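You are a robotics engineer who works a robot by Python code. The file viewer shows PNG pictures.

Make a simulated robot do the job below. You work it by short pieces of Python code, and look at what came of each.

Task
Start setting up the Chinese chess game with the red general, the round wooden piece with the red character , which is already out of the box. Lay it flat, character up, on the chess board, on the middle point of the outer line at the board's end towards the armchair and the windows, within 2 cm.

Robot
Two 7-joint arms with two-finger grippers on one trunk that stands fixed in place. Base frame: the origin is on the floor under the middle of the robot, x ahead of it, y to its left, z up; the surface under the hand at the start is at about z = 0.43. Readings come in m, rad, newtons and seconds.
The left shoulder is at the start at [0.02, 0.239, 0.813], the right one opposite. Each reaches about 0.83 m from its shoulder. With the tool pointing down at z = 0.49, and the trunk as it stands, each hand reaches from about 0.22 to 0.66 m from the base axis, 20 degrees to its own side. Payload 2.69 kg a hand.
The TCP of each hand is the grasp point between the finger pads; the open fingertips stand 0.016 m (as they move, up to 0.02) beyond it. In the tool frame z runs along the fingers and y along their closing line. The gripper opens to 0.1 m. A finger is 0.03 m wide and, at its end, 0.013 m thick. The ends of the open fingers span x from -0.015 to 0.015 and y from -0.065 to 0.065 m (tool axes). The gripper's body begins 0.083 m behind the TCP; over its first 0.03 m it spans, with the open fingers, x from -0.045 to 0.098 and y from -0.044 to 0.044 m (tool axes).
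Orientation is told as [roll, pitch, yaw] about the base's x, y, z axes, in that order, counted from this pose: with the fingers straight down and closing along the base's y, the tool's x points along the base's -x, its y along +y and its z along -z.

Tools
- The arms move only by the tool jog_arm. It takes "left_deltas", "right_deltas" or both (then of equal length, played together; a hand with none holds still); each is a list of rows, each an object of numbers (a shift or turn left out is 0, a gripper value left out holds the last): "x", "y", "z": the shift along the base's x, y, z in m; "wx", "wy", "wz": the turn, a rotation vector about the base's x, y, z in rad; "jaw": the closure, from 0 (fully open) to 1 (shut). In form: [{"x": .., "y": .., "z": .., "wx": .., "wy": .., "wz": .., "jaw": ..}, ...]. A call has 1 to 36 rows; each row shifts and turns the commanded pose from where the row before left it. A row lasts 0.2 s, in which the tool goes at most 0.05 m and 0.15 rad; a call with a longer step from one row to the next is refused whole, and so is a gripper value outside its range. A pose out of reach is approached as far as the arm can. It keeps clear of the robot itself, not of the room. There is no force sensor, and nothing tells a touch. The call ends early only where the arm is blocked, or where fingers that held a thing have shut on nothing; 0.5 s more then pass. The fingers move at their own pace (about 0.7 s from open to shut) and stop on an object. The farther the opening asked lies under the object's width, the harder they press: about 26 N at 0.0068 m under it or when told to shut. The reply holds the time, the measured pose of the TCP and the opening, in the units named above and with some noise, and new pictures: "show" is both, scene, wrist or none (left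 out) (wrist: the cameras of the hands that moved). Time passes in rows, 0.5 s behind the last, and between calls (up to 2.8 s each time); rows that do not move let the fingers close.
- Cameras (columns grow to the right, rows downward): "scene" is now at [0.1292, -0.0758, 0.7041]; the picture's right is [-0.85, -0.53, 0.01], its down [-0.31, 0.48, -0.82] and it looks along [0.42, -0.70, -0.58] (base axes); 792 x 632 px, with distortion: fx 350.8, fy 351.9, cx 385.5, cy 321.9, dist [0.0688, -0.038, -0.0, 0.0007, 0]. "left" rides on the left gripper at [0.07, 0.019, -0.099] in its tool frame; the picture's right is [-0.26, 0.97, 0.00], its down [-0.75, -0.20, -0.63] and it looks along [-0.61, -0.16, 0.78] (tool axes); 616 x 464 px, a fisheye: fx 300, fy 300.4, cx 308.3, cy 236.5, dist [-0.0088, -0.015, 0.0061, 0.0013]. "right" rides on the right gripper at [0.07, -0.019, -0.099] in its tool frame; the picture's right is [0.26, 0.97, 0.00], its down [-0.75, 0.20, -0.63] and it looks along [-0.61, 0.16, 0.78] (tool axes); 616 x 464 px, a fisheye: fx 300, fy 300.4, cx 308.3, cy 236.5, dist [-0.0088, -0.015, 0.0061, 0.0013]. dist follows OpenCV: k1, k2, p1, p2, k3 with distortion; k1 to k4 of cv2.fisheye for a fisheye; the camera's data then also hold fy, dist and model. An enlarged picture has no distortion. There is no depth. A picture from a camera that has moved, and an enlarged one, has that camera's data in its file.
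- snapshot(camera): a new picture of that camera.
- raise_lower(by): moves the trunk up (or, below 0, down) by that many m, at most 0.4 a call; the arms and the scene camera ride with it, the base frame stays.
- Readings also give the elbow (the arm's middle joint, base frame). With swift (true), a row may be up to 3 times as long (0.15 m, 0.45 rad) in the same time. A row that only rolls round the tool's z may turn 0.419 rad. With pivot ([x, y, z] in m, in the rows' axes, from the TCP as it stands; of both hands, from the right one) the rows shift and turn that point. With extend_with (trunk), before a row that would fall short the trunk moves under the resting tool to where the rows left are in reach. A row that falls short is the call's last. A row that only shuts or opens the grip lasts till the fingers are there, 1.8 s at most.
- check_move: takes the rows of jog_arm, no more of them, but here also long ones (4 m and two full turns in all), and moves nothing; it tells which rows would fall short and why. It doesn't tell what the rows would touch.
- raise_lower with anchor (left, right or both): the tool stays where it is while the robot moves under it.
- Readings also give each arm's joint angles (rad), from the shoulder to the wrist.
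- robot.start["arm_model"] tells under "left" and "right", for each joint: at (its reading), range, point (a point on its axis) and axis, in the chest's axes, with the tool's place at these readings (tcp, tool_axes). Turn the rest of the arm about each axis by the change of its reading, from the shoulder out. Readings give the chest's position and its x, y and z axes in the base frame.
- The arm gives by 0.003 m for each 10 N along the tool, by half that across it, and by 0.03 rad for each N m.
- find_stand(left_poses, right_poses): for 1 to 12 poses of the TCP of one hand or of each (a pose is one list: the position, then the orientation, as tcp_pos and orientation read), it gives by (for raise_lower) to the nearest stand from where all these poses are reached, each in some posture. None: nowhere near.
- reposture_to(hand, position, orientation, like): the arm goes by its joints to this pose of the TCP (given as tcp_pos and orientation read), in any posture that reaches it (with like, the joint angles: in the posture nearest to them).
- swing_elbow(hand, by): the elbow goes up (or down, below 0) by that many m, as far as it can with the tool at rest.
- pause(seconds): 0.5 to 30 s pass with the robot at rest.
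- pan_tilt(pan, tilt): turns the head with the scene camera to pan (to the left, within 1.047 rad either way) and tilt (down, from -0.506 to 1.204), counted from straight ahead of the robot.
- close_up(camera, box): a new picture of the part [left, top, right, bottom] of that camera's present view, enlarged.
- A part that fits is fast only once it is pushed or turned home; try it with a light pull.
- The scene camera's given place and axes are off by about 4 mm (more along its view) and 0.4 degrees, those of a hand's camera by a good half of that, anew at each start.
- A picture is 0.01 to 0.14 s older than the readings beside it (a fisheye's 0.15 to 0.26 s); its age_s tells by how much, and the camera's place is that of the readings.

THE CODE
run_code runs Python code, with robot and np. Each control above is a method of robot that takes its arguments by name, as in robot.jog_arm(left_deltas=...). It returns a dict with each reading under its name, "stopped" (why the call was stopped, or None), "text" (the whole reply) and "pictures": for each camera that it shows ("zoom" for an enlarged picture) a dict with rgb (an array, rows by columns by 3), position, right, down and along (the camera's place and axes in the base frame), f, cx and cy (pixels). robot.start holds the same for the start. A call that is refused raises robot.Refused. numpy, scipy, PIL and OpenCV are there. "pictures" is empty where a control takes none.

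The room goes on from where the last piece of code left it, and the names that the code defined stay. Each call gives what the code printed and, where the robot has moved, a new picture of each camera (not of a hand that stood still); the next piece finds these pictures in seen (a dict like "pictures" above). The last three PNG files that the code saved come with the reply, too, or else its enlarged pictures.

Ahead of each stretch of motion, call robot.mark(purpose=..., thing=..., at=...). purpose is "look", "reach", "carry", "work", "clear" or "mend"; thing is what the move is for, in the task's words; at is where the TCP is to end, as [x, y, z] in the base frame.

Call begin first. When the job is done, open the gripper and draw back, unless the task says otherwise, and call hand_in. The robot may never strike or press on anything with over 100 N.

Request:
begin()

```text
The code runs in /workdir/runs/start0.
clock: 0.0
left_tcp_pos: [0.4311, 0.0028, 0.6963]
left_orientation: [0.001, 0.0, 0.001]
left_grip_width: 0.0998
left_joint angles: [2.056, 0.211, 1.265, 1.621, 2.026, 1.37, -1.848]
left_elbow: [0.3055, 0.2812, 0.9549]
right_tcp_pos: [0.4224, -0.3567, 0.7185]
right_orientation: [0.002, 0.002, 0.002]
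right_grip_width: 0.1001
right_joint angles: [2.777, 0.229, -0.183, 1.855, -0.182, -0.874, -0.141]
right_elbow: [0.161, -0.3183, 1.0974]
trunk travel left (down, up): [-0.04, 0.65]
chest position: [0.0136, -0.0003, 0.8133]
chest axes: [[0.9999, 0.0003, -0.0173], [-0.0003, 1.0, 0.0], [0.0173, 0.0, 0.9999]]
head pan, tilt: [-1.016, 0.606]
at 0 s; pictures: scene, right, left
```

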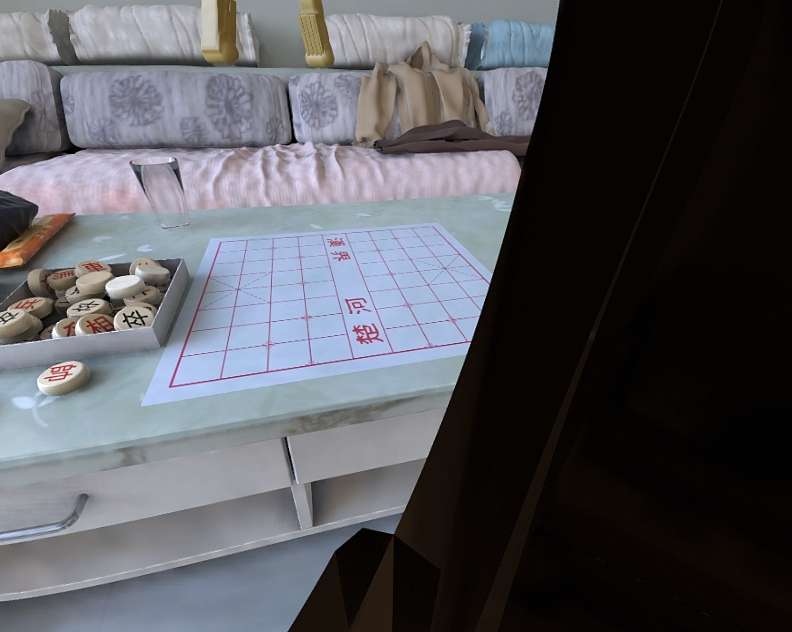

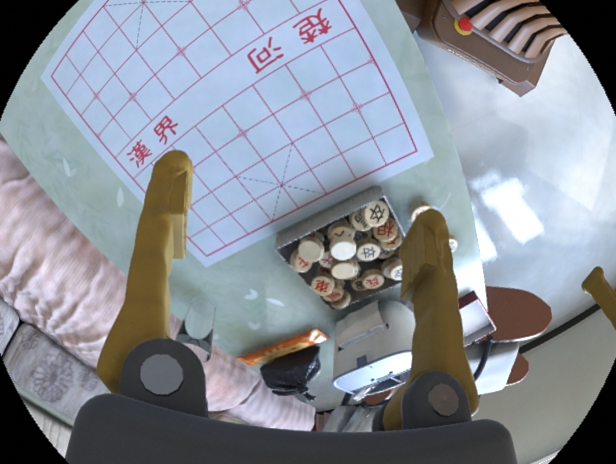

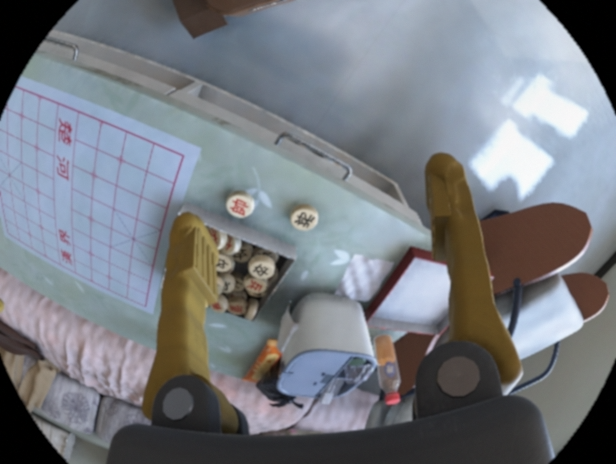

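```python
from PIL import Image
import cv2
S=robot.start
print(S.keys())
for k,p in S['pictures'].items():
    print(k,{a:(b if a!='rgb' else b.shape) for a,b in p.items()})
print(S['arm_model'])
z=robot.close_up(camera='scene',box=[0,320,132,425]); Image.fromarray(z['pictures']['zoom']['rgb']).save('a.png'); zs=z['pictures']['zoom']
print({a:(b if a!='rgb' else b.shape) for a,b in zs.items()})
z=robot.close_up(camera='left',box=[205,165,335,260]); Image.fromarray(z['pictures']['zoom']['rgb']).save('b.png'); zl=z['pictures']['zoom']
print(z['text'])
```

```text
dict_keys(['stopped', 'text', 'clock', 'left_tcp_pos', 'left_orientation', 'left_grip_width', 'left_joint angles', 'left_elbow', 'right_tcp_pos', 'right_orientation', 'right_grip_width', 'right_joint angles', 'right_elbow', 'trunk travel left (down, up)', 'chest position', 'chest axes', 'head pan, tilt', 'pictures', 'arm_model'])
scene {'position': array([ 0.1292, -0.0758,  0.7041]), 'right': array([-0.8501, -0.5265,  0.0147]), 'down': array([-0.3142,  0.4846, -0.8163]), 'along': array([ 0.4227, -0.6985, -0.5774]), 'f': 350.8, 'cx': 385.5, 'cy': 321.9, 'fy': 351.9, 'dist': array([ 0.0688, -0.038 , -0.    ,  0.0007,  0.    ]), 'model': 'radial', 'age_s': 0.037, 'rgb': (632, 792, 3)}
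right {'position': array([ 0.3496, -0.3763,  0.8152]), 'right': array([-0.2593,  0.9658,  0.0015]), 'down': array([0.7507, 0.2006, 0.6295]), 'along': array([ 0.6077,  0.1643, -0.777 ]), 'f': 300.0, 'cx': 308.3, 'cy': 236.5, 'fy': 300.4, 'dist': array([-0.0088, -0.015 ,  0.0061,  0.0013]), 'model': 'fisheye', 'age_s': 0.251, 'rgb': (464, 616, 3)}
left {'position': array([0.3604, 0.0222, 0.7953]), 'right': array([ 2.563e-01,  9.666e-01, -5.000e-04]), 'down': array([ 0.7514, -0.1989,  0.6292]), 'along': array([ 0.6081, -0.1616, -0.7772]), 'f': 300.0, 'cx': 308.3, 'cy': 236.5, 'fy': 300.4, 'dist': array([-0.0088, -0.015 ,  0.0061,  0.0013]), 'model': 'fisheye', 'age_s': 0.178, 'rgb': (464, 616, 3)}
{'left': {'at': [2.05565, 0.21118, 1.26571, 1.62176, 2.02633, 1.36973, -1.84813], 'range': [[-1.15192, 2.96706], [-0.40143, 2.56563], [-2.56563, 2.56563], [0.03491, 2.51327], [-2.86234, 2.86234], [-2.00713, 2.00713], [-3.00197, 3.00197]], 'point': [[0.0059, 0.1698, 0.0005], [0.0059, 0.2388, 0.0005], [0.0888, 0.2591, 0.046], [0.2917, 0.2789, 0.1473], [0.3438, 0.1939, 0.1428], [0.3996, 0.0033, 0.1041], [0.4015, 0.0033, 0.0492]], 'axis': [[0.0, -1.0, 0.0], [-0.4814, 0.0, 0.8765], [-0.857, -0.2097, -0.4707], [0.4039, 0.2937, -0.8664], [-0.2757, 0.9421, 0.1908], [0.961, 0.2745, 0.0334], [-0.0346, -0.0004, 0.9994]], 'slides': [False, False, False, False, False, False, False], 'tcp': [0.4067, 0.0034, -0.1007], 'tool_axes': [[-0.9994, -0.0008, -0.0346], [-0.0008, 1.0, 0.0004], [0.0346, 0.0004, -0.9994]]}, 'right': {'at': [2.77734, 0.22864, -0.18378, 1.85528, -0.18064, -0.87493, -0.1412], 'range': [[-1.15192, 2.96706], [-0.40143, 2.56563], [-2.56563, 2.56563], [0.03491, 2.51327], [-2.86234, 2.86234], [-2.00713, 2.00713], [-3.00197, 3.00197]], 'point': [[0.0059, -0.1698, 0.0005], [0.0059, -0.2388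, 0.0005], [0.038, -0.2607, 0.0891], [0.1397, -0.3171, 0.2847], [0.231, -0.3353, 0.249], [0.389, -0.357, 0.1245], [0.3909, -0.3569, 0.0695]], 'axis': [[0.0, -1.0, 0.0], [0.9404, 0.0, -0.3401], [0.3312, -0.2267, 0.9159], [0.2477, 0.9576, 0.1474], [0.7809, -0.1073, -0.6154], [-0.1406, -0.9901, -0.0058], [0.0336, 0.0011, -0.9994]], 'slides': [False, False, False, False, False, False, False], 'tcp': [0.3959, -0.3567, -0.0804], 'tool_axes': [[-0.9994, -0.0001, -0.0336], [-0.0001, 1.0, 0.0011], [0.0336, 0.0011, -0.9994]]}}
{'position': array([ 0.1292, -0.0758,  0.7041]), 'right': array([-0.8501, -0.5265,  0.0147]), 'down': array([-0.3142,  0.4846, -0.8163]), 'along': array([ 0.4227, -0.6985, -0.5774]), 'f': 2153.9, 'cx': 2309.3, 'cy': 14.0, 'age_s': 0.037, 'rgb': (632, 792, 3)}
4.48 times; it has an f, cx and cy of its own
at 0 s; pictures: a.png, b.png
```

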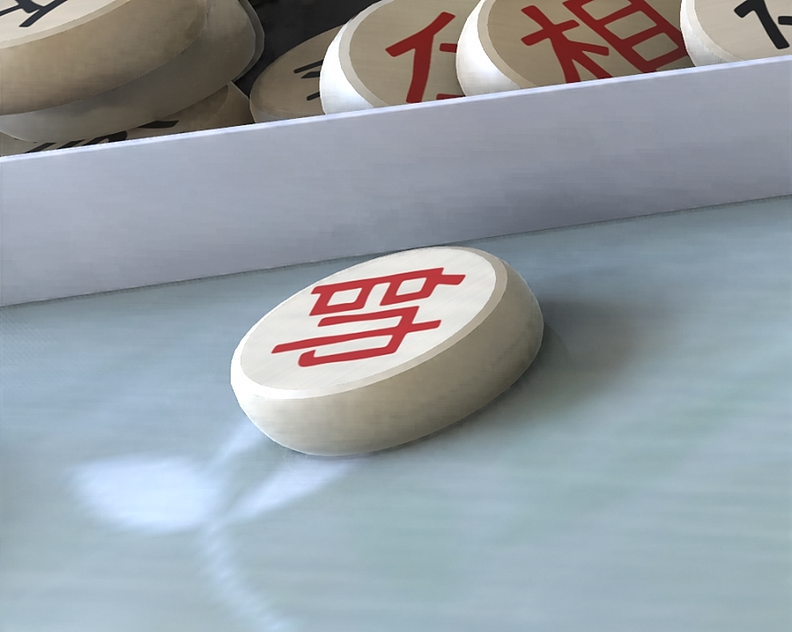

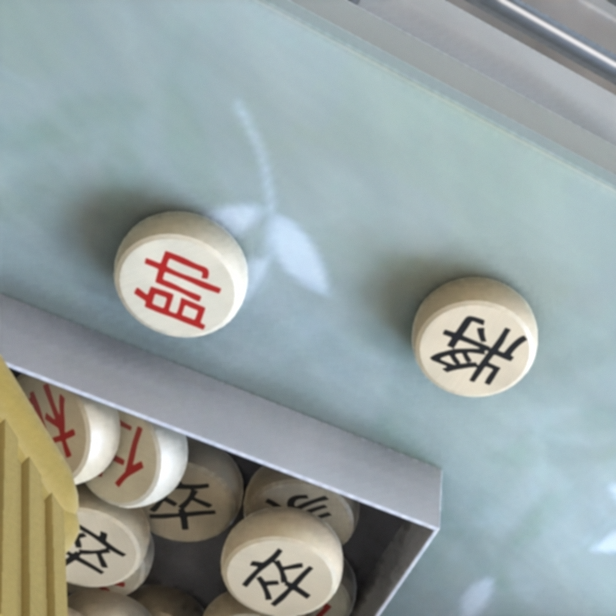

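```python
z=robot.close_up(camera='scene',box=[125,205,385,415]); zb=z['pictures']['zoom']; Image.fromarray(zb['rgb']).save('a.png')
z=robot.close_up(camera='right',box=[185,90,445,290]); zr=z['pictures']['zoom']; Image.fromarray(zr['rgb']).save('b.png')
robot.mark(purpose='look',thing='the armchair and the windows',at=list(S['right_tcp_pos']))
r=robot.pan_tilt(pan=0.1,tilt=0.25)
print(r['text'])
```

```text
clock: 1.7
left_tcp_pos: [0.4311, 0.0038, 0.6975]
left_orientation: [0.001, 0.002, 0.001]
left_grip_width: 0.0998
left_joint angles: [2.056, 0.213, 1.265, 1.623, 2.026, 1.37, -1.848]
left_elbow: [0.3055, 0.2812, 0.9549]
right_tcp_pos: [0.4199, -0.3571, 0.7177]
right_orientation: [0.002, 0.002, 0.002]
right_grip_width: 0.1001
right_joint angles: [2.775, 0.229, -0.183, 1.855, -0.18, -0.874, -0.141]
right_elbow: [0.161, -0.3183, 1.0974]
trunk travel left (down, up): [-0.04, 0.65]
chest position: [0.0137, -0.0003, 0.8133]
chest axes: [[0.9999, 0.0002, -0.0173], [-0.0002, 1.0, 0.0], [0.0173, 0.0, 0.9999]]
head pan, tilt: [0.099, 0.251]
at 2 s; pictures: scene, a.png, b.png
```

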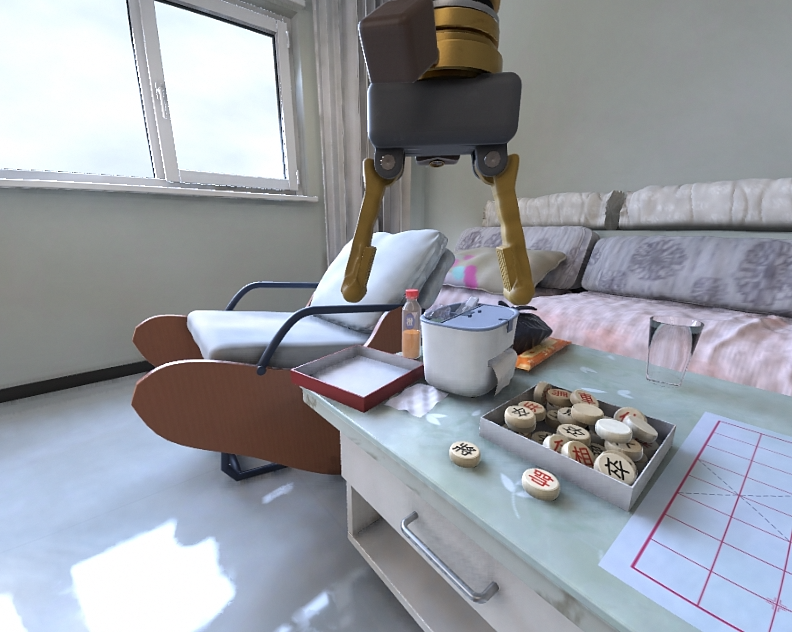

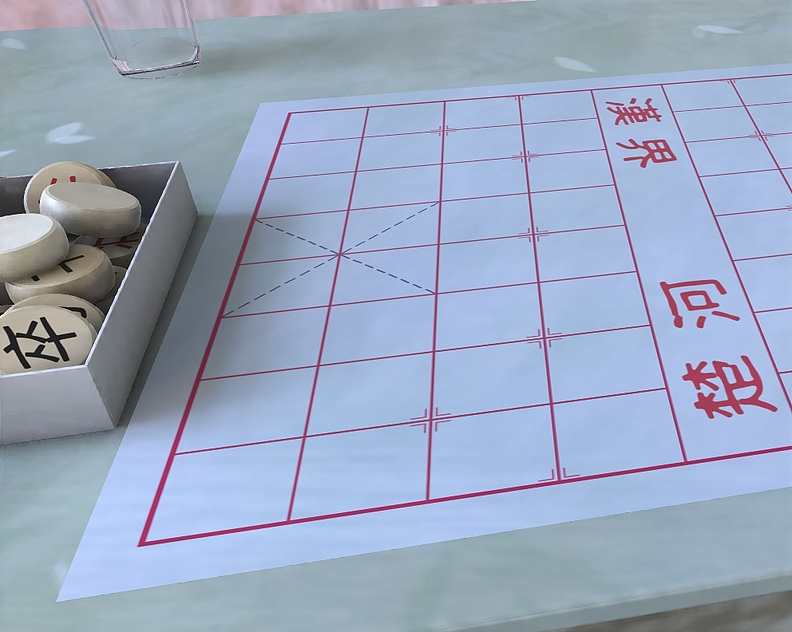

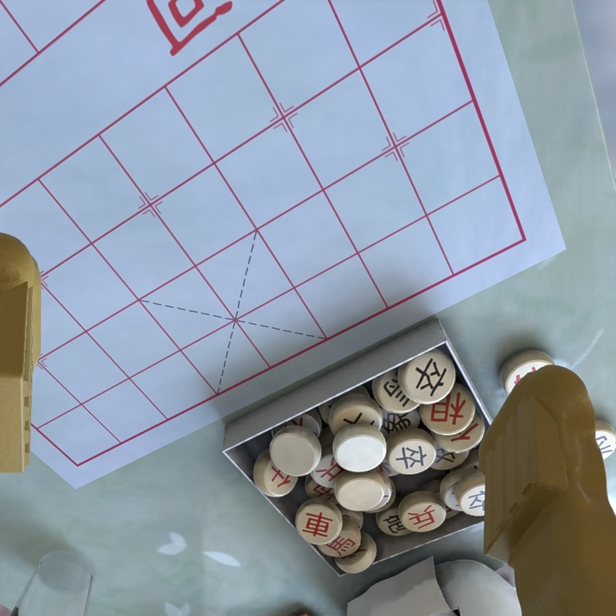

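```python
def ray(p,u,v):
    if p.get('model')=='fisheye':
        K=np.array([[p['f'],0,p['cx']],[0,p['fy'],p['cy']],[0,0,1]])
        x,y=cv2.fisheye.undistortPoints(np.array([[[u,v]]],float),K,np.array(p['dist'],float))[0,0]
    elif p.get('model')=='radial':
        K=np.array([[p['f'],0,p['cx']],[0,p['fy'],p['cy']],[0,0,1]])
        x,y=cv2.undistortPoints(np.array([[[u,v]]],float),K,np.array(p['dist'],float))[0,0]
    else:
        x=(u-p['cx'])/p['f']; y=(v-p['cy'])/p.get('fy',p['f'])
    d=np.array(p['along'])+x*np.array(p['right'])+y*np.array(p['down'])
    return np.array(p['position']),d/np.linalg.norm(d)
def tri(*obs):
    A=np.zeros((3,3));b=np.zeros(3);R=[ray(*o) for o in obs]
    for o,d in R:
        M=np.eye(3)-np.outer(d,d);A+=M;b+=M@o
    X=np.linalg.solve(A,b)
    return X.round(4),[round(float(np.linalg.norm(np.cross(X-o,d))),4) for o,d in R]
def onz(p,u,v,z):
    o,d=ray(p,u,v);return (o+d*(z-o[2])/d[2]).round(4)
print('target',tri((zb,240,265),(zr,270,367)))
print('corner near',tri((zb,140,546),(zr,525,239)))
print('corner far',tri((zb,290,113),(zr,78,465)))
print('palace',tri((zb,340,255),(zr,235,319.5)))
print('sheet corner',tri((zb,57,601),(zr,566,248)))
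print('box near top',tri((zb,86,366),(zr,446,343)))
print('box far top',tri((zb,179,161),(zr,223,451)))
print('box near bot',tri((zb,117,428),(zr,439,317)))
print('piece',tri((zs,368,318),(zl,179,285)))
z=robot.close_up(camera='scene',box=[475,432,607,537]); zs2=z['pictures']['zoom']; Image.fromarray(zs2['rgb']).save('a.png')
z=robot.close_up(camera='scene',box=[440,350,792,630]); zs3=z['pictures']['zoom']; Image.fromarray(zs3['rgb']).save('b.png')
z=robot.close_up(camera='left',box=[110,120,330,330]); zl2=z['pictures']['zoom']; Image.fromarray(zl2['rgb']).save('c.png')
```

```text
target (array([ 0.5995, -0.3247,  0.4288]), [0.0018, 0.0018])
corner near (array([ 0.4588, -0.1851,  0.4287]), [0.0005, 0.0005])
corner far (array([ 0.7413, -0.4624,  0.4286]), [0.0025, 0.0025])
palace (array([ 0.5667, -0.3589,  0.4282]), [0.0015, 0.0015])
sheet corner (array([ 0.4574, -0.1556,  0.4292]), [0.0003, 0.0003])
box near top (array([ 0.5293, -0.2173,  0.4599]), [0.0016, 0.0016])
box far top (array([ 0.6652, -0.3458,  0.4601]), [0.0018, 0.0018])
box near bot (array([ 0.526 , -0.2175,  0.4303]), [0.0012, 0.0012])
piece (array([ 0.5606, -0.1341,  0.4378]), [0.0004, 0.0004])
at 2 s; pictures: a.png, b.png, c.png
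```

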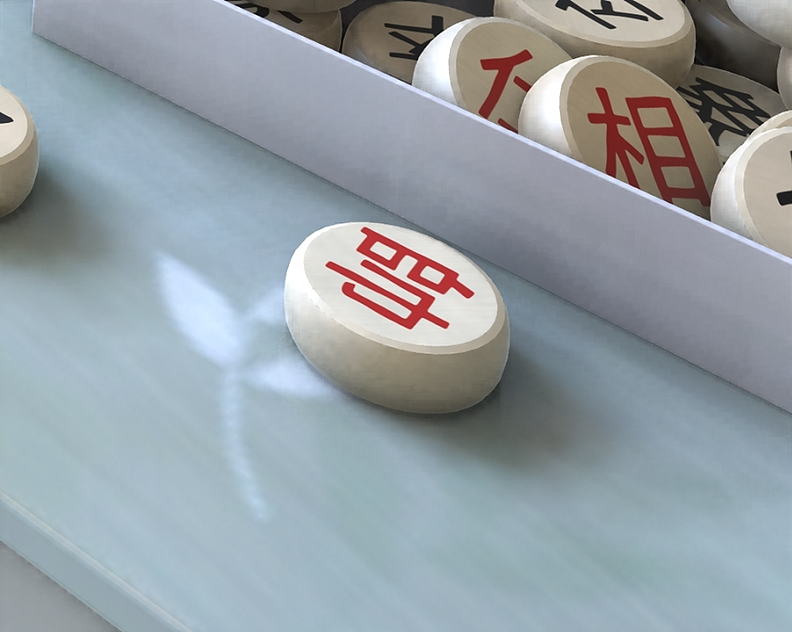

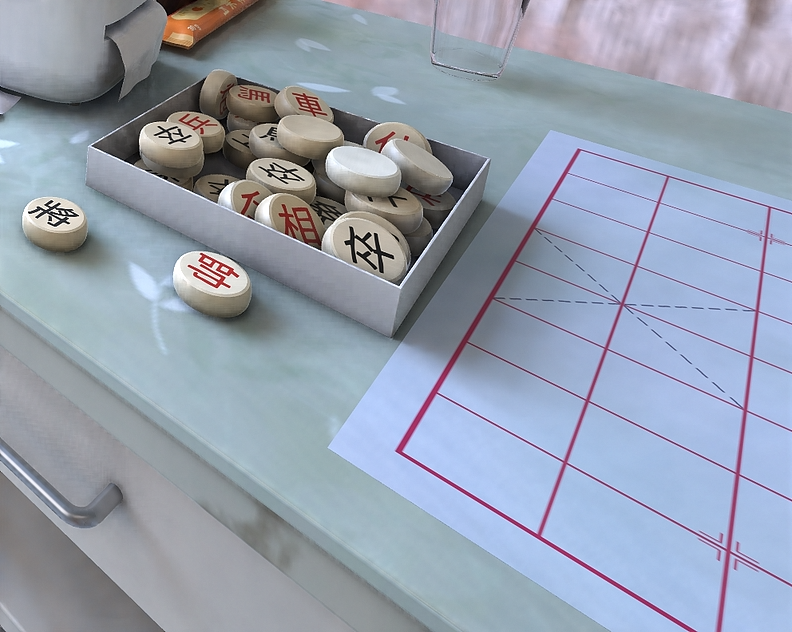

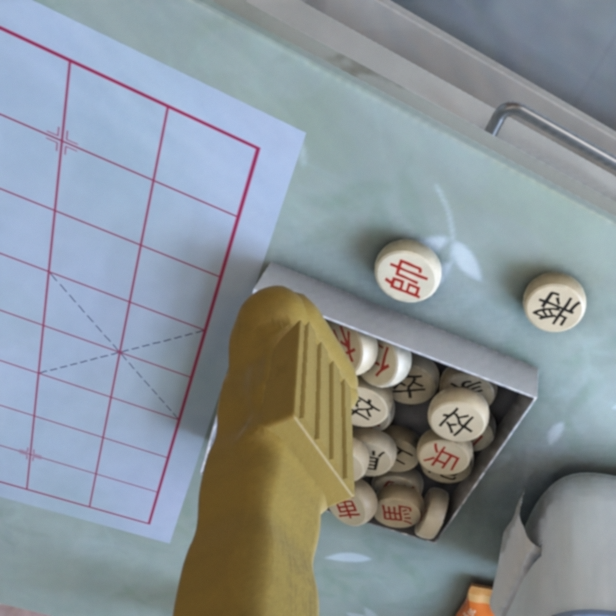

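```python
print('target',tri((zb,240,265),(zr,270,367),(zs3,517,262),(zl2,191,376)))
for p,u,v in [(zb,240,265),(zr,270,367),(zs3,517,262),(zl2,191,376)]: print(onz(p,u,v,.4285))
print('corner near',tri((zb,140,546),(zr,525,239),(zs3,399,451),(zl2,259,149)))
for p,u,v in [(zb,140,546),(zr,525,239),(zs3,399,451),(zl2,259,149)]: print(onz(p,u,v,.4285))
print('corner far',tri((zb,290,113),(zr,78,465),(zs3,580,150),(zl2,150,523)))
print('box near top',tri((zb,86,366),(zr,446,343),(zs3,400,287)))
print('box near bot',tri((zb,117,428),(zr,439,317),(zs3,391,338),(zl2,270,263)))
print('box left top',tri((zs3,88,147),(zl2,537,398)))
print('box left bot',tri((zs3,86,185),(zl2,538,367)))
print('piece',tri((zs,368,318),(zl,179,285),(zs2,400,283)))
print('black',tri((zs3,55,214),(zl,474,348)))
# top face ellipse
for name,p,pts in [('zs2',zs2,[(303,258),(310,238),(350,224),(410,232),(460,256),(497,305),(485,334),(440,346),(380,335),(325,300)]),('zl',zl,[(121,280),(130,253),(170,233),(215,245),(237,287),(225,319),(190,335),(140,317)])]:
  for z in (.438,.442,.446):
    P=np.array([onz(p,u,v,z)[:2] for u,v in pts])
    A=np.c_[2*P,np.ones(len(P))];s=np.linalg.lstsq(A,(P**2).sum(1),rcond=None)[0]
    print(name,z,s[:2].round(4),'d',round(2*np.sqrt(s[2]+s[0]**2+s[1]**2),4))
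print(np.linalg.norm(onz(zl,114,272,.436)-onz(zl,248,276,.436)))
print('bottom edge', onz(zs2,410,412,.4285),onz(zs2,410,344,.444))
```

```text
target (array([ 0.6015, -0.3262,  0.4292]), [0.0027, 0.0027, 0.005, 0.0054])
[ 0.5975 -0.3253  0.4285]
[ 0.6013 -0.3235  0.4285]
[ 0.6011 -0.3322  0.4285]
[ 0.6077 -0.326   0.4285]
corner near (array([ 0.4609, -0.1865,  0.4292]), [0.0022, 0.0024, 0.0042, 0.0048])
[ 0.4584 -0.1854  0.4285]
[ 0.4593 -0.1846  0.4285]
[ 0.4615 -0.1916  0.4285]
[ 0.4656 -0.1853  0.4285]
corner far (array([ 0.7445, -0.4646,  0.429 ]), [0.0036, 0.0034, 0.0054, 0.0063])
box near top (array([ 0.5274, -0.2185,  0.4624]), [0.0025, 0.0021, 0.0022])
box near bot (array([ 0.529 , -0.2186,  0.4303]), [0.0026, 0.0029, 0.0036, 0.0054])
box left top (array([ 0.678 , -0.0847,  0.4471]), [0.003, 0.003])
box left bot (array([ 0.6737, -0.0841,  0.4184]), [0.0035, 0.0035])
piece (array([ 0.559 , -0.1358,  0.4395]), [0.0017, 0.0028, 0.0044])
black (array([ 0.6082, -0.0534,  0.4378]), [0.0033, 0.0033])
zs2 0.438 [ 0.5618 -0.141 ] d 0.0358
zs2 0.442 [ 0.5566 -0.139 ] d 0.0353
zs2 0.446 [ 0.5515 -0.137 ] d 0.0348
zl 0.438 [ 0.5604 -0.1333] d 0.0374
zl 0.442 [ 0.5581 -0.1315] d 0.0369
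zl 0.446 [ 0.5559 -0.1298] d 0.0365
0.0421061753190669
bottom edge [ 0.5369 -0.1366  0.4285] [ 0.5366 -0.1348  0.444 ]
at 2 s; pictures: none, as the robot has not moved
```

```python
print(robot.find_stand(right_poses=[[0.549,-0.131,0.45,0,0,-0.6],[0.549,-0.131,0.53,0,0,-0.6],[0.598,-0.326,0.45,0,0,0.78],[0.598,-0.326,0.52,0,0,0.78]])['text'])
p0=np.array(r['right_tcp_pos'])
d=np.array([0.549,-0.131,0.53])-p0
rows=[dict(x=d[0],y=d[1],z=d[2],wz=-0.6),dict(z=-0.08),dict(z=0.07),dict(x=0.049,y=-0.195,wz=1.38),dict(z=-0.07)]
print(robot.check_move(right_deltas=rows)['text'])
z=robot.close_up(camera='scene',box=[320,130,560,320]); zf=z['pictures']['zoom']; Image.fromarray(zf['rgb']).save('a.png')
```

```text
by: None
every row is in reach
at 2 s; pictures: scene, a.png
```

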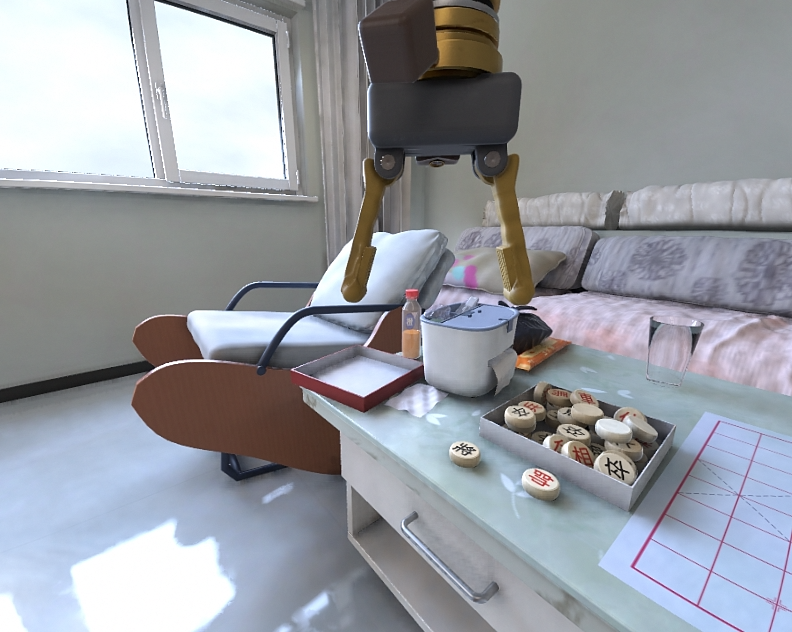

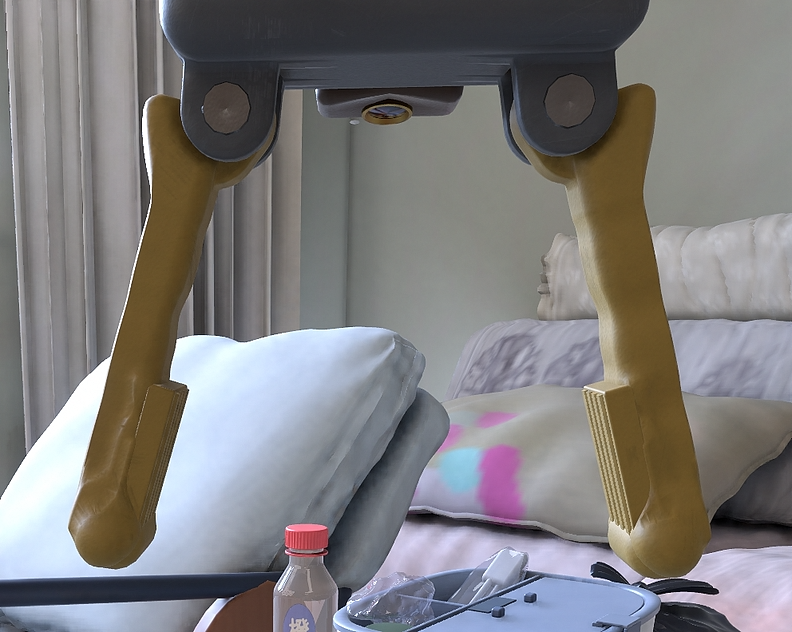

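```python
for ex in (0.01,0.025):
    print(ex,robot.check_move(right_deltas=rows+[dict(x=ex,z=-0.005)])['text'])
for ps in [[0.549,-0.131,0.45,0,0,-0.6],[0.598,-0.326,0.45,0,0,0.78],[0.598,-0.326,0.52,0,0,0.78]]:
    print(ps,robot.find_stand(right_poses=[ps])['text'])
z=robot.close_up(camera='scene',box=[450,220,582,325]); zf2=z['pictures']['zoom']; Image.fromarray(zf2['rgb']).save('a.png')
z=robot.close_up(camera='right',box=[110,140,240,270]); Image.fromarray(z['pictures']['zoom']['rgb']).save('b.png')
z=robot.close_up(camera='right',box=[365,190,495,320]); Image.fromarray(z['pictures']['zoom']['rgb']).save('c.png')
def onx(p,u,v,x):
    o,d=ray(p,u,v);return (o+d*(x-o[0])/d[0]).round(4)
for n,u,v in [('tipL',112,568),('padL low',155,530),('padL top',187,388),('pivL',227,108),('tipR',662,577),('padR low',615,528),('padR top',588,388),('pivR',572,102),('outR',711,535),('outL',69,530)]:
    print(n,onx(zf,u,v,0.431))
```

```text
0.01 every row is in reach
0.025 right hand would fall short: row 6 (row 6: the arm is stretched; short by 0.008 m and 0.0 rad; no clear posture reaches the last pose from here; it does with the tool turned by [-0.367, -0.367, 0.0] rad about the base axes; with extend_with the robot looks for a place from which the rows are in reach)
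[0.549, -0.131, 0.45, 0, 0, -0.6] by: 0.0
[0.598, -0.326, 0.45, 0, 0, 0.78] by: None
[0.598, -0.326, 0.52, 0, 0, 0.78] by: 0.0
tipL [0.431  0.0587 0.6803]
padL low [0.431  0.0488 0.6891]
padL top [0.431  0.0413 0.72  ]
pivL [0.431  0.0327 0.7753]
tipR [ 0.431  -0.0612  0.6806]
padR low [ 0.431  -0.0504  0.6911]
padR top [ 0.431  -0.0425  0.7204]
pivR [ 0.431  -0.035   0.7752]
outR [ 0.431  -0.0703  0.69  ]
outL [0.431  0.0682 0.6888]
at 2 s; pictures: scene, a.png, b.png, c.png
```

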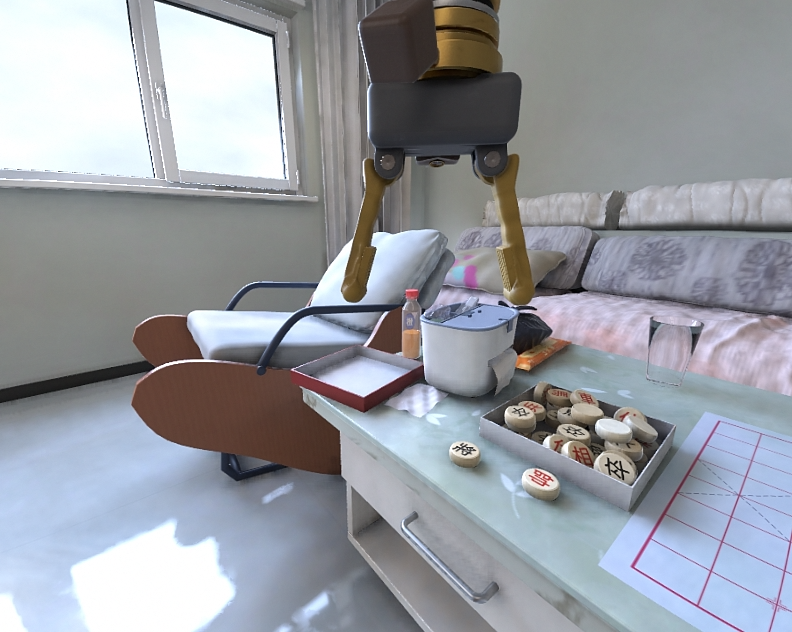

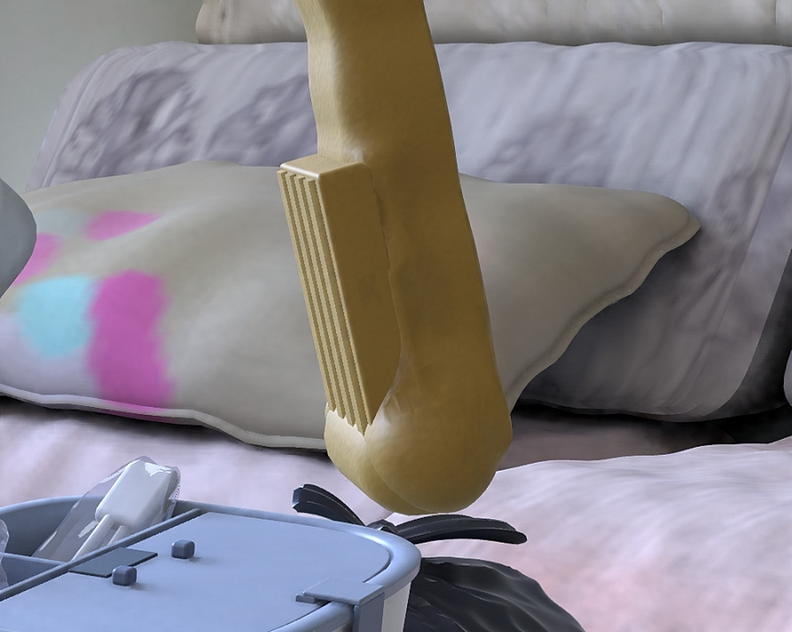

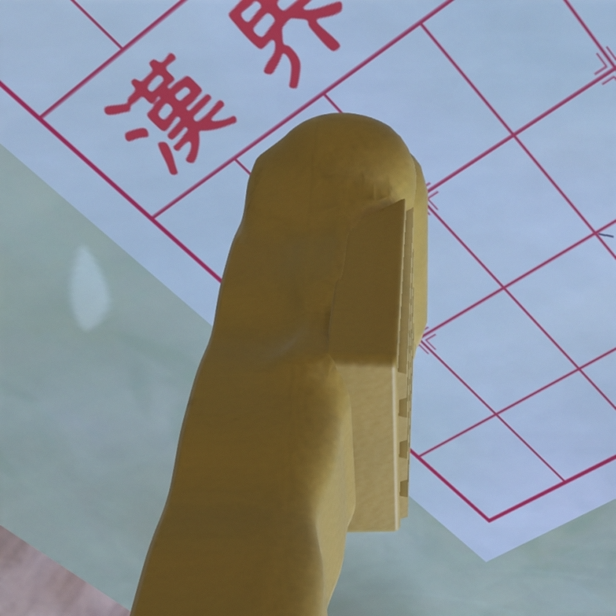

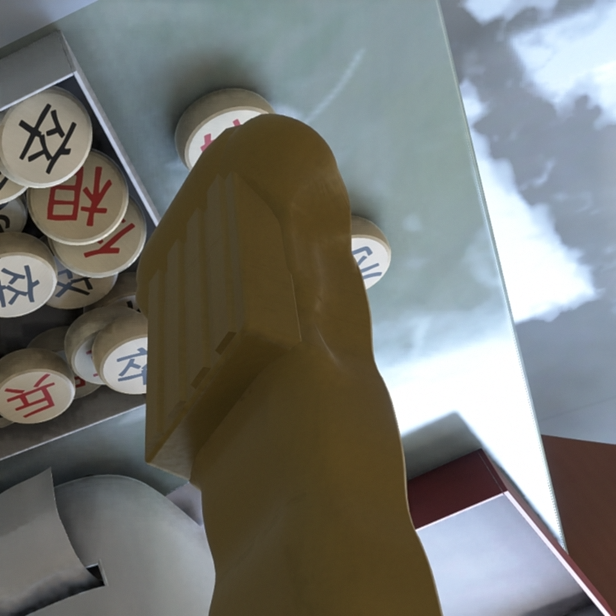

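```python
from math import comb
def bez(C,s):
    n=len(C)-1;return sum(comb(n,i)*s**i*(1-s)**(n-i)*np.array(C[i],float) for i in range(n+1))
def path(C,n,dyaw=0,j0=None,j1=None):
    t=np.linspace(0,1,n+1);s=t*t*(3-2*t);P=np.array([bez(C,a) for a in s]);R=[]
    for i in range(n):
        d=P[i+1]-P[i];row=dict(x=float(d[0]),y=float(d[1]),z=float(d[2]),wz=float(dyaw*(s[i+1]-s[i])))
        if j1 is not None: row['jaw']=float(j0+(j1-j0)*t[i+1])
        R.append(row)
    return R
pre=np.array([0.549,-0.131,0.495])
R=path([p0,[0.48,-0.26,0.56],[0.545,-0.14,0.53],pre],14,-0.68,0,0.33)
print(max(np.linalg.norm([a['x'],a['y'],a['z']]) for a in R))
c=robot.check_move(right_deltas=R);print(c['text'])
if 'every row' in c['text']:
    robot.mark(purpose='reach',thing='the red general',at=[0.549,-0.131,0.45])
    r=robot.jog_arm(right_deltas=R);print(r['text'])
```

```text
0.04346028261294634
every row is in reach
clock: 5.6
left_tcp_pos: [0.4311, 0.0038, 0.6976]
left_orientation: [0.001, 0.002, 0.001]
left_grip_width: 0.0998
left_joint angles: [2.056, 0.213, 1.265, 1.623, 2.026, 1.37, -1.848]
left_elbow: [0.3055, 0.2812, 0.9549]
right_tcp_pos: [0.5495, -0.1304, 0.4952]
right_orientation: [0.002, -0.003, -0.678]
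right_grip_width: 0.0665
right_joint angles: [1.986, -0.267, -0.031, 1.253, 0.199, -0.712, 0.761]
right_elbow: [0.3162, -0.1529, 0.9118]
right joints allow a turn about the tool's z of: [0.524, -4.363]
trunk travel left (down, up): [-0.04, 0.65]
chest position: [0.0137, -0.0003, 0.8131]
chest axes: [[0.9998, 0.0002, -0.0173], [-0.0002, 1.0, 0.0], [0.0173, 0.0, 0.9998]]
head pan, tilt: [0.099, 0.251]
at 6 s; pictures: scene, right
```

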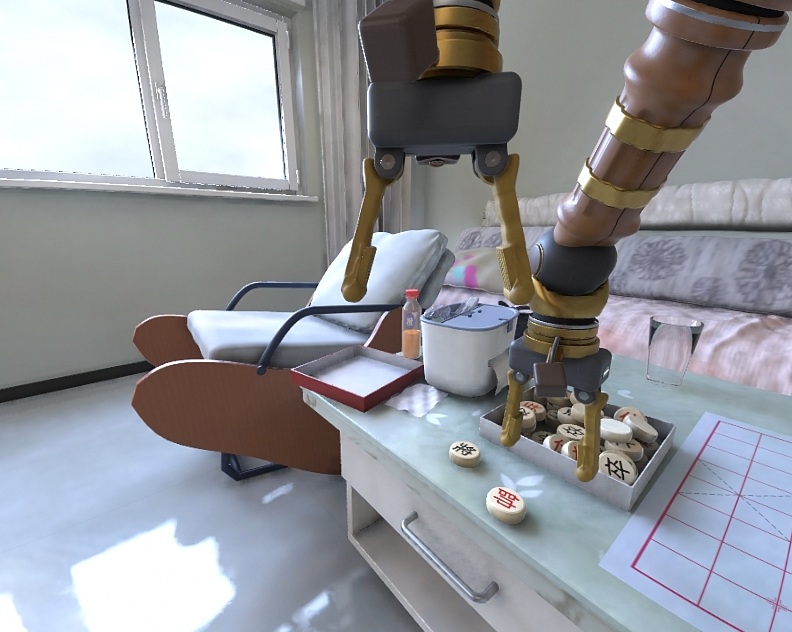

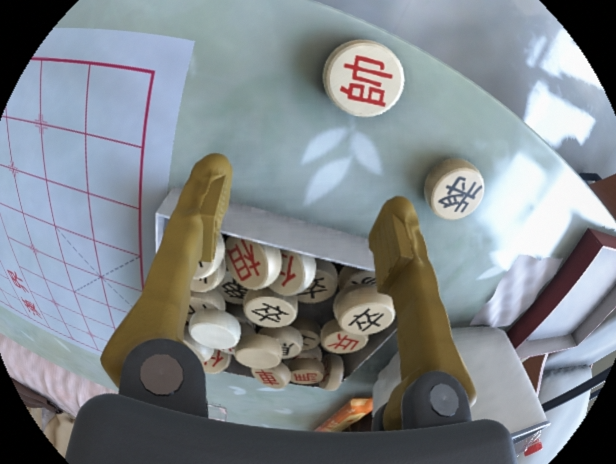

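```python
z=robot.close_up(camera='scene',box=[440,450,572,555]); zs4=z['pictures']['zoom']; Image.fromarray(zs4['rgb']).save('a.png')
z=robot.close_up(camera='right',box=[285,0,445,160]); zr2=z['pictures']['zoom']; Image.fromarray(zr2['rgb']).save('b.png')
z=robot.close_up(camera='right',box=[20,20,300,300]); zr3=z['pictures']['zoom']; Image.fromarray(zr3['rgb']).save('c.png')
print(onz(seen['right'],366,79,.446),onz(seen['scene'],506,500,.446),tri((seen['right'],366,79),(seen['scene'],506,500)))
print(onz(seen['right'],154,71,.4285),onz(seen['right'],460,193,.446))
```

```text
[ 0.5129 -0.0848  0.446 ] [ 0.5122 -0.0884  0.446 ] (array([ 0.5118, -0.0865,  0.4473]), [0.0018, 0.0018])
[ 0.4569 -0.1869  0.4285] [ 0.5974 -0.0494  0.446 ]
at 6 s; pictures: a.png, b.png, c.png
```

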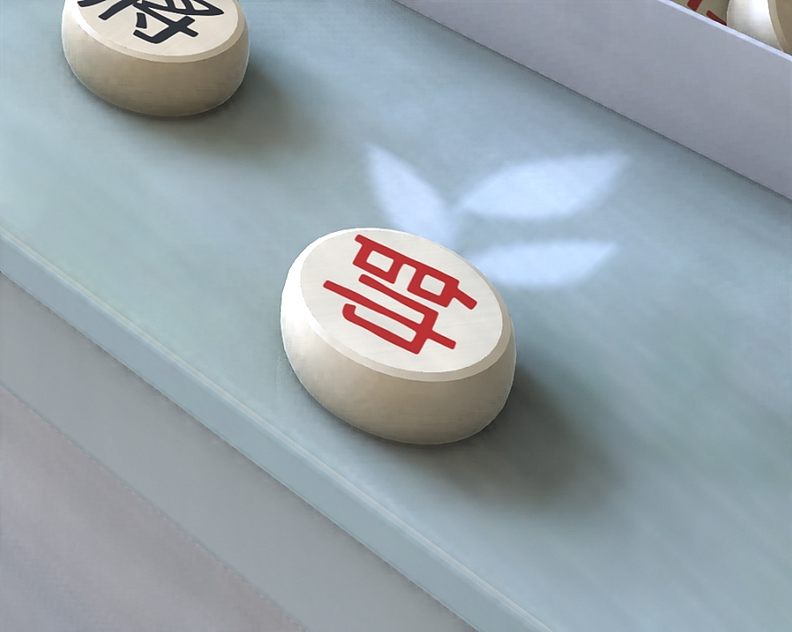

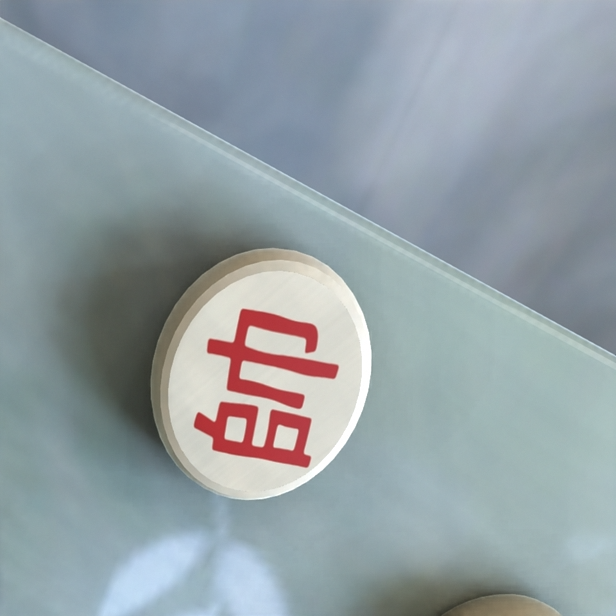

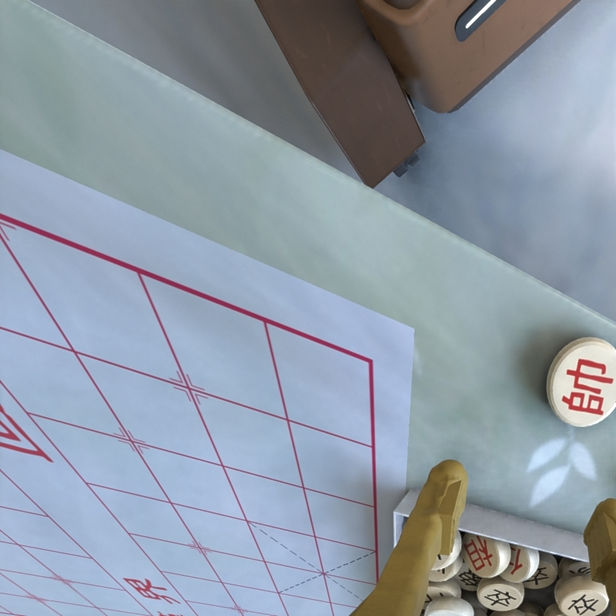

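```python
print('corner',tri((zr,525,239),(zr3,371,360)),tri((zb,140,546),(zr3,371,360)))
print('sheet',tri((zr,566,248),(zr3,414,328)),tri((zb,57,601),(zr3,414,328)))
print('cannon',tri((zr,396,147),(zr3,188,386)),tri((zb,431,419),(zr3,188,386)))
print('palace',tri((zr,235,319.5),(zr3,323,573)))
def circ(p,pts,z):
    P=np.array([onz(p,u,v,z)[:2] for u,v in pts]);A=np.c_[2*P,np.ones(len(P))];s=np.linalg.lstsq(A,(P**2).sum(1),rcond=None)[0]
    return s[:2].round(4),round(2*np.sqrt(s[2]+s[0]**2+s[1]**2),4)
for zz in (.444,.446,.448):
    print(zz,circ(zr2,[(169,400),(185,335),(225,287),(280,270),(335,293),(363,355),(345,430),(300,478),(245,491),(195,465)],zz),circ(zs4,[(299,280),(315,245),(370,229),(430,243),(480,278),(502,325),(480,361),(425,372),(360,356),(315,320)],zz))
print('outline',circ(zr2,[(151,385),(170,315),(215,264),(275,248),(335,275),(371,355),(350,435),(300,486),(245,499),(180,463)],.439))
print('strokes',tri((zr2,336,371),(zs4,325,283)),tri((zr2,208,346),(zs4,455,346)),tri((zr2,309,467),(zs4,357,234)))
print('edge',onz(zr2,0,17,.4285),onz(zr2,616,357,.4285))
p1=np.array(r['right_tcp_pos'])
g=np.array([0.513,-0.085,0.4505]);T=np.array([0.598,-0.326,0.4505])
d=g-p1;e=T-g
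print(robot.check_move(right_deltas=[dict(x=d[0],y=d[1],z=-0.015),dict(z=d[2]+0.015),dict(z=0.03),dict(x=e[0],y=e[1],z=0.04,wz=1.48),dict(z=-0.07)])['text'])
z=robot.close_up(camera='scene',box=[430,230,700,500]); Image.fromarray(z['pictures']['zoom']['rgb']).save('a.png')
z=robot.snapshot(camera='left'); Image.fromarray(z['pictures']['left']['rgb']).save('b.png')
```

```text
corner (array([ 0.4578, -0.1858,  0.4315]), [0.0006, 0.0006]) (array([ 0.457 , -0.1856,  0.43  ]), [0.0007, 0.0007])
sheet (array([ 0.4566, -0.156 ,  0.4307]), [0.0006, 0.0006]) (array([ 0.4559, -0.1557,  0.4302]), [0.0002, 0.0002])
cannon (array([ 0.4259, -0.2888,  0.433 ]), [0.0012, 0.0012]) (array([ 0.4242, -0.2893,  0.4311]), [0.0007, 0.0007])
palace (array([ 0.5649, -0.3581,  0.4333]), [0.0003, 0.0003])
0.444 (array([ 0.514 , -0.0844]), np.float64(0.0358)) (array([ 0.5159, -0.0896]), np.float64(0.0352))
0.446 (array([ 0.5136, -0.0846]), np.float64(0.0353)) (array([ 0.5135, -0.089 ]), np.float64(0.035))
0.448 (array([ 0.5132, -0.0849]), np.float64(0.0348)) (array([ 0.5112, -0.0882]), np.float64(0.0348))
outline (array([ 0.514 , -0.0845]), np.float64(0.0418))
strokes (array([ 0.5143, -0.0742,  0.4487]), [0.0018, 0.0018]) (array([ 0.5018, -0.0939,  0.4479]), [0.0019, 0.0019]) (array([ 0.5281, -0.0825,  0.4485]), [0.002, 0.002])
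edge [ 0.4499 -0.1069  0.4285] [ 0.5405 -0.0164  0.4285]
every row is in reach
at 6 s; pictures: scene, a.png, b.png
```

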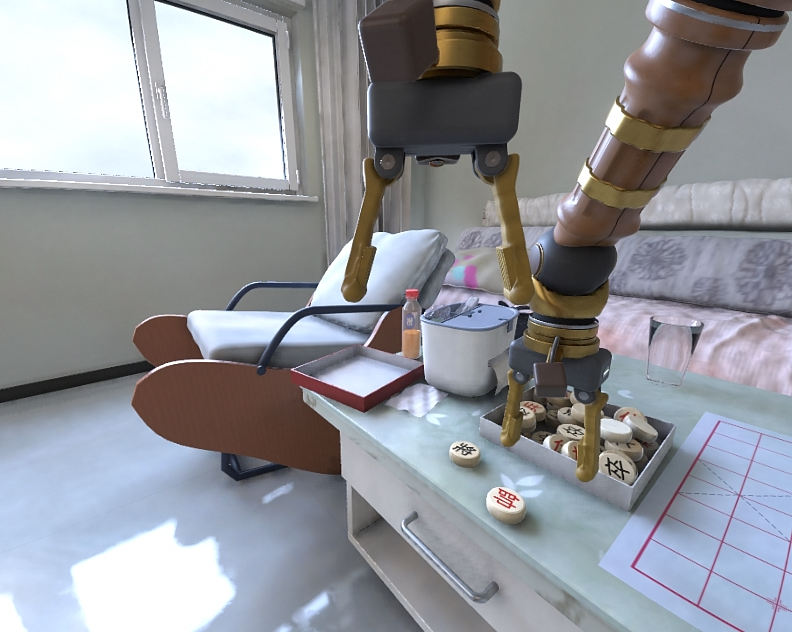

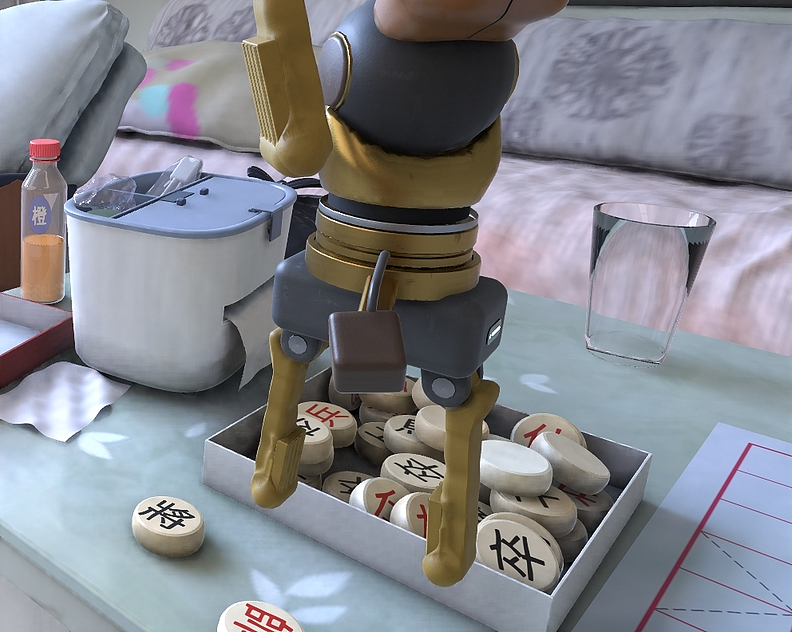

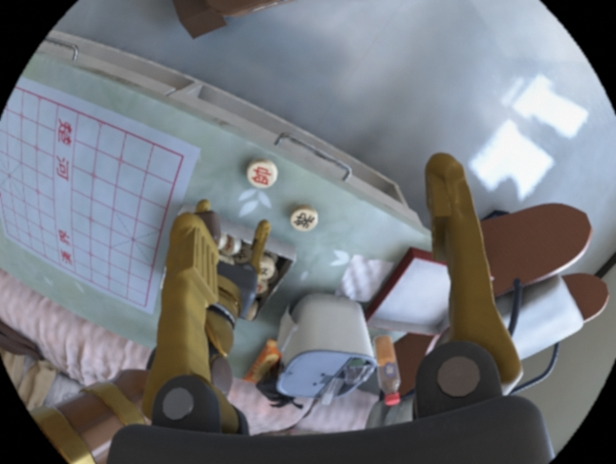

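```python
g=np.array([0.5133,-0.0852,0.4515])
R=path([pre,[0.525,-0.100,0.495],[g[0],g[1],0.50],[g[0],g[1],0.485],g],9)
L=path([[0,0,0],[0,0.07,0]],6)+[dict(x=0)]*3
c=robot.check_move(right_deltas=R,left_deltas=L);print(c['text'])
if 'every row' in c['text']:
    robot.mark(purpose='reach',thing='the red general',at=list(map(float,g)))
    r=robot.jog_arm(right_deltas=R,left_deltas=L);print(r['text'])
    z=robot.close_up(camera='scene',box=[420,420,600,564]); zs5=z['pictures']['zoom']; Image.fromarray(zs5['rgb']).save('a.png')
```

```text
every row is in reach
clock: 8.5
left_tcp_pos: [0.4296, 0.0749, 0.6968]
left_orientation: [0.001, 0.002, -0.001]
left_grip_width: 0.0998
left_joint angles: [2.084, 0.417, 1.232, 1.775, 1.995, 1.374, -1.904]
left_elbow: [0.2917, 0.3415, 0.9531]
right_tcp_pos: [0.5129, -0.085, 0.4528]
right_orientation: [0.0, -0.003, -0.678]
right_grip_width: 0.0665
right_joint angles: [1.934, -0.267, 0.14, 1.321, -0.08, -0.583, 1.04]
right_elbow: [0.3181, -0.1512, 0.8954]
left joints allow a turn about the tool's z of: [1.047, -5.411]
right joints allow a turn about the tool's z of: [0.524, -4.538]
trunk travel left (down, up): [-0.04, 0.65]
chest position: [0.0137, -0.0003, 0.8132]
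chest axes: [[0.9998, 0.0001, -0.0173], [-0.0001, 1.0, 0.0], [0.0173, 0.0, 0.9998]]
head pan, tilt: [0.099, 0.251]
at 8 s; pictures: scene, right, left, a.png
```

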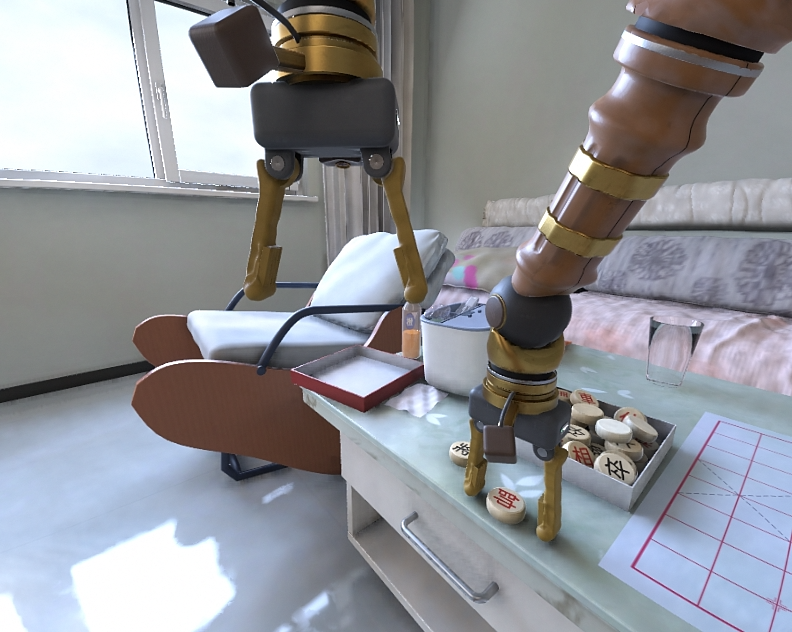

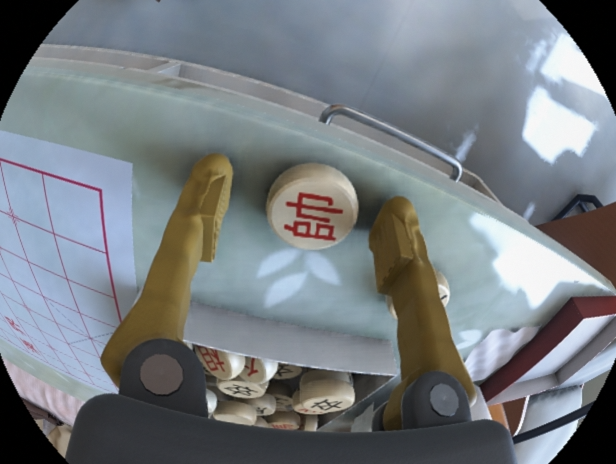

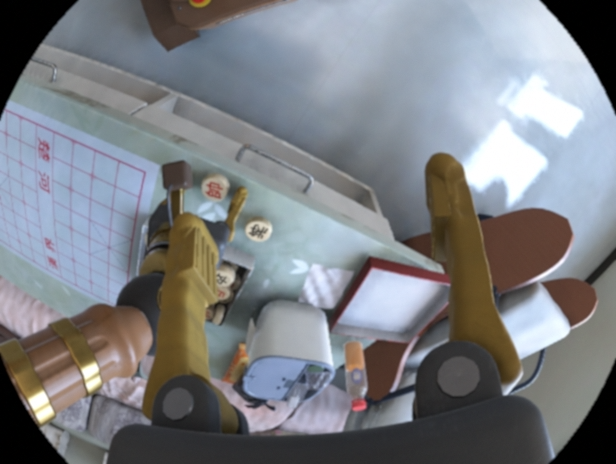

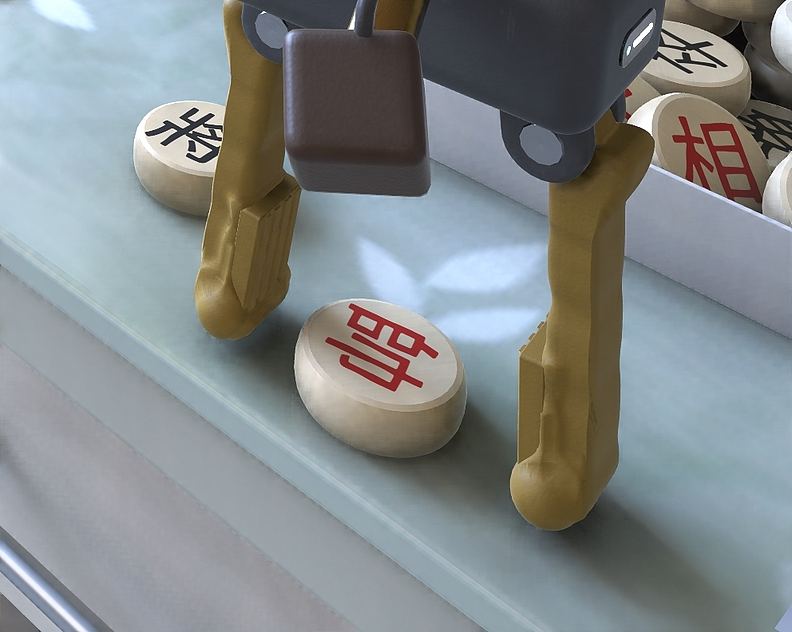

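```python
print(onz(seen['right'],313,216,.448))
r=robot.jog_arm(right_deltas=[dict(x=0.0006,y=0.0008,z=-0.0015,jaw=0.48),dict(jaw=0.66),dict(x=0)]);print(r['text'])
z=robot.close_up(camera='scene',box=[420,420,600,564]); Image.fromarray(z['pictures']['zoom']['rgb']).save('a.png')
z=robot.close_up(camera='right',box=[220,120,400,300]); zr4=z['pictures']['zoom']; Image.fromarray(zr4['rgb']).save('b.png')
```

```text
[ 0.5127 -0.0832  0.448 ]
clock: 9.8
left_tcp_pos: [0.4297, 0.075, 0.697]
left_orientation: [0.001, 0.002, 0.001]
left_grip_width: 0.0998
left_joint angles: [2.084, 0.419, 1.232, 1.775, 1.995, 1.374, -1.904]
left_elbow: [0.2917, 0.3415, 0.9531]
right_tcp_pos: [0.5144, -0.0862, 0.4519]
right_orientation: [-0.002, 0.002, -0.677]
right_grip_width: 0.0403
right_joint angles: [1.929, -0.269, 0.14, 1.314, -0.079, -0.588, 1.04]
right_elbow: [0.319, -0.1465, 0.8936]
right joints allow a turn about the tool's z of: [0.524, -4.538]
trunk travel left (down, up): [-0.04, 0.65]
chest position: [0.0137, -0.0003, 0.8132]
chest axes: [[0.9998, 0.0001, -0.0173], [-0.0001, 1.0, 0.0], [0.0173, 0.0, 0.9998]]
head pan, tilt: [0.099, 0.251]
at 10 s; pictures: scene, right, a.png, b.png
```

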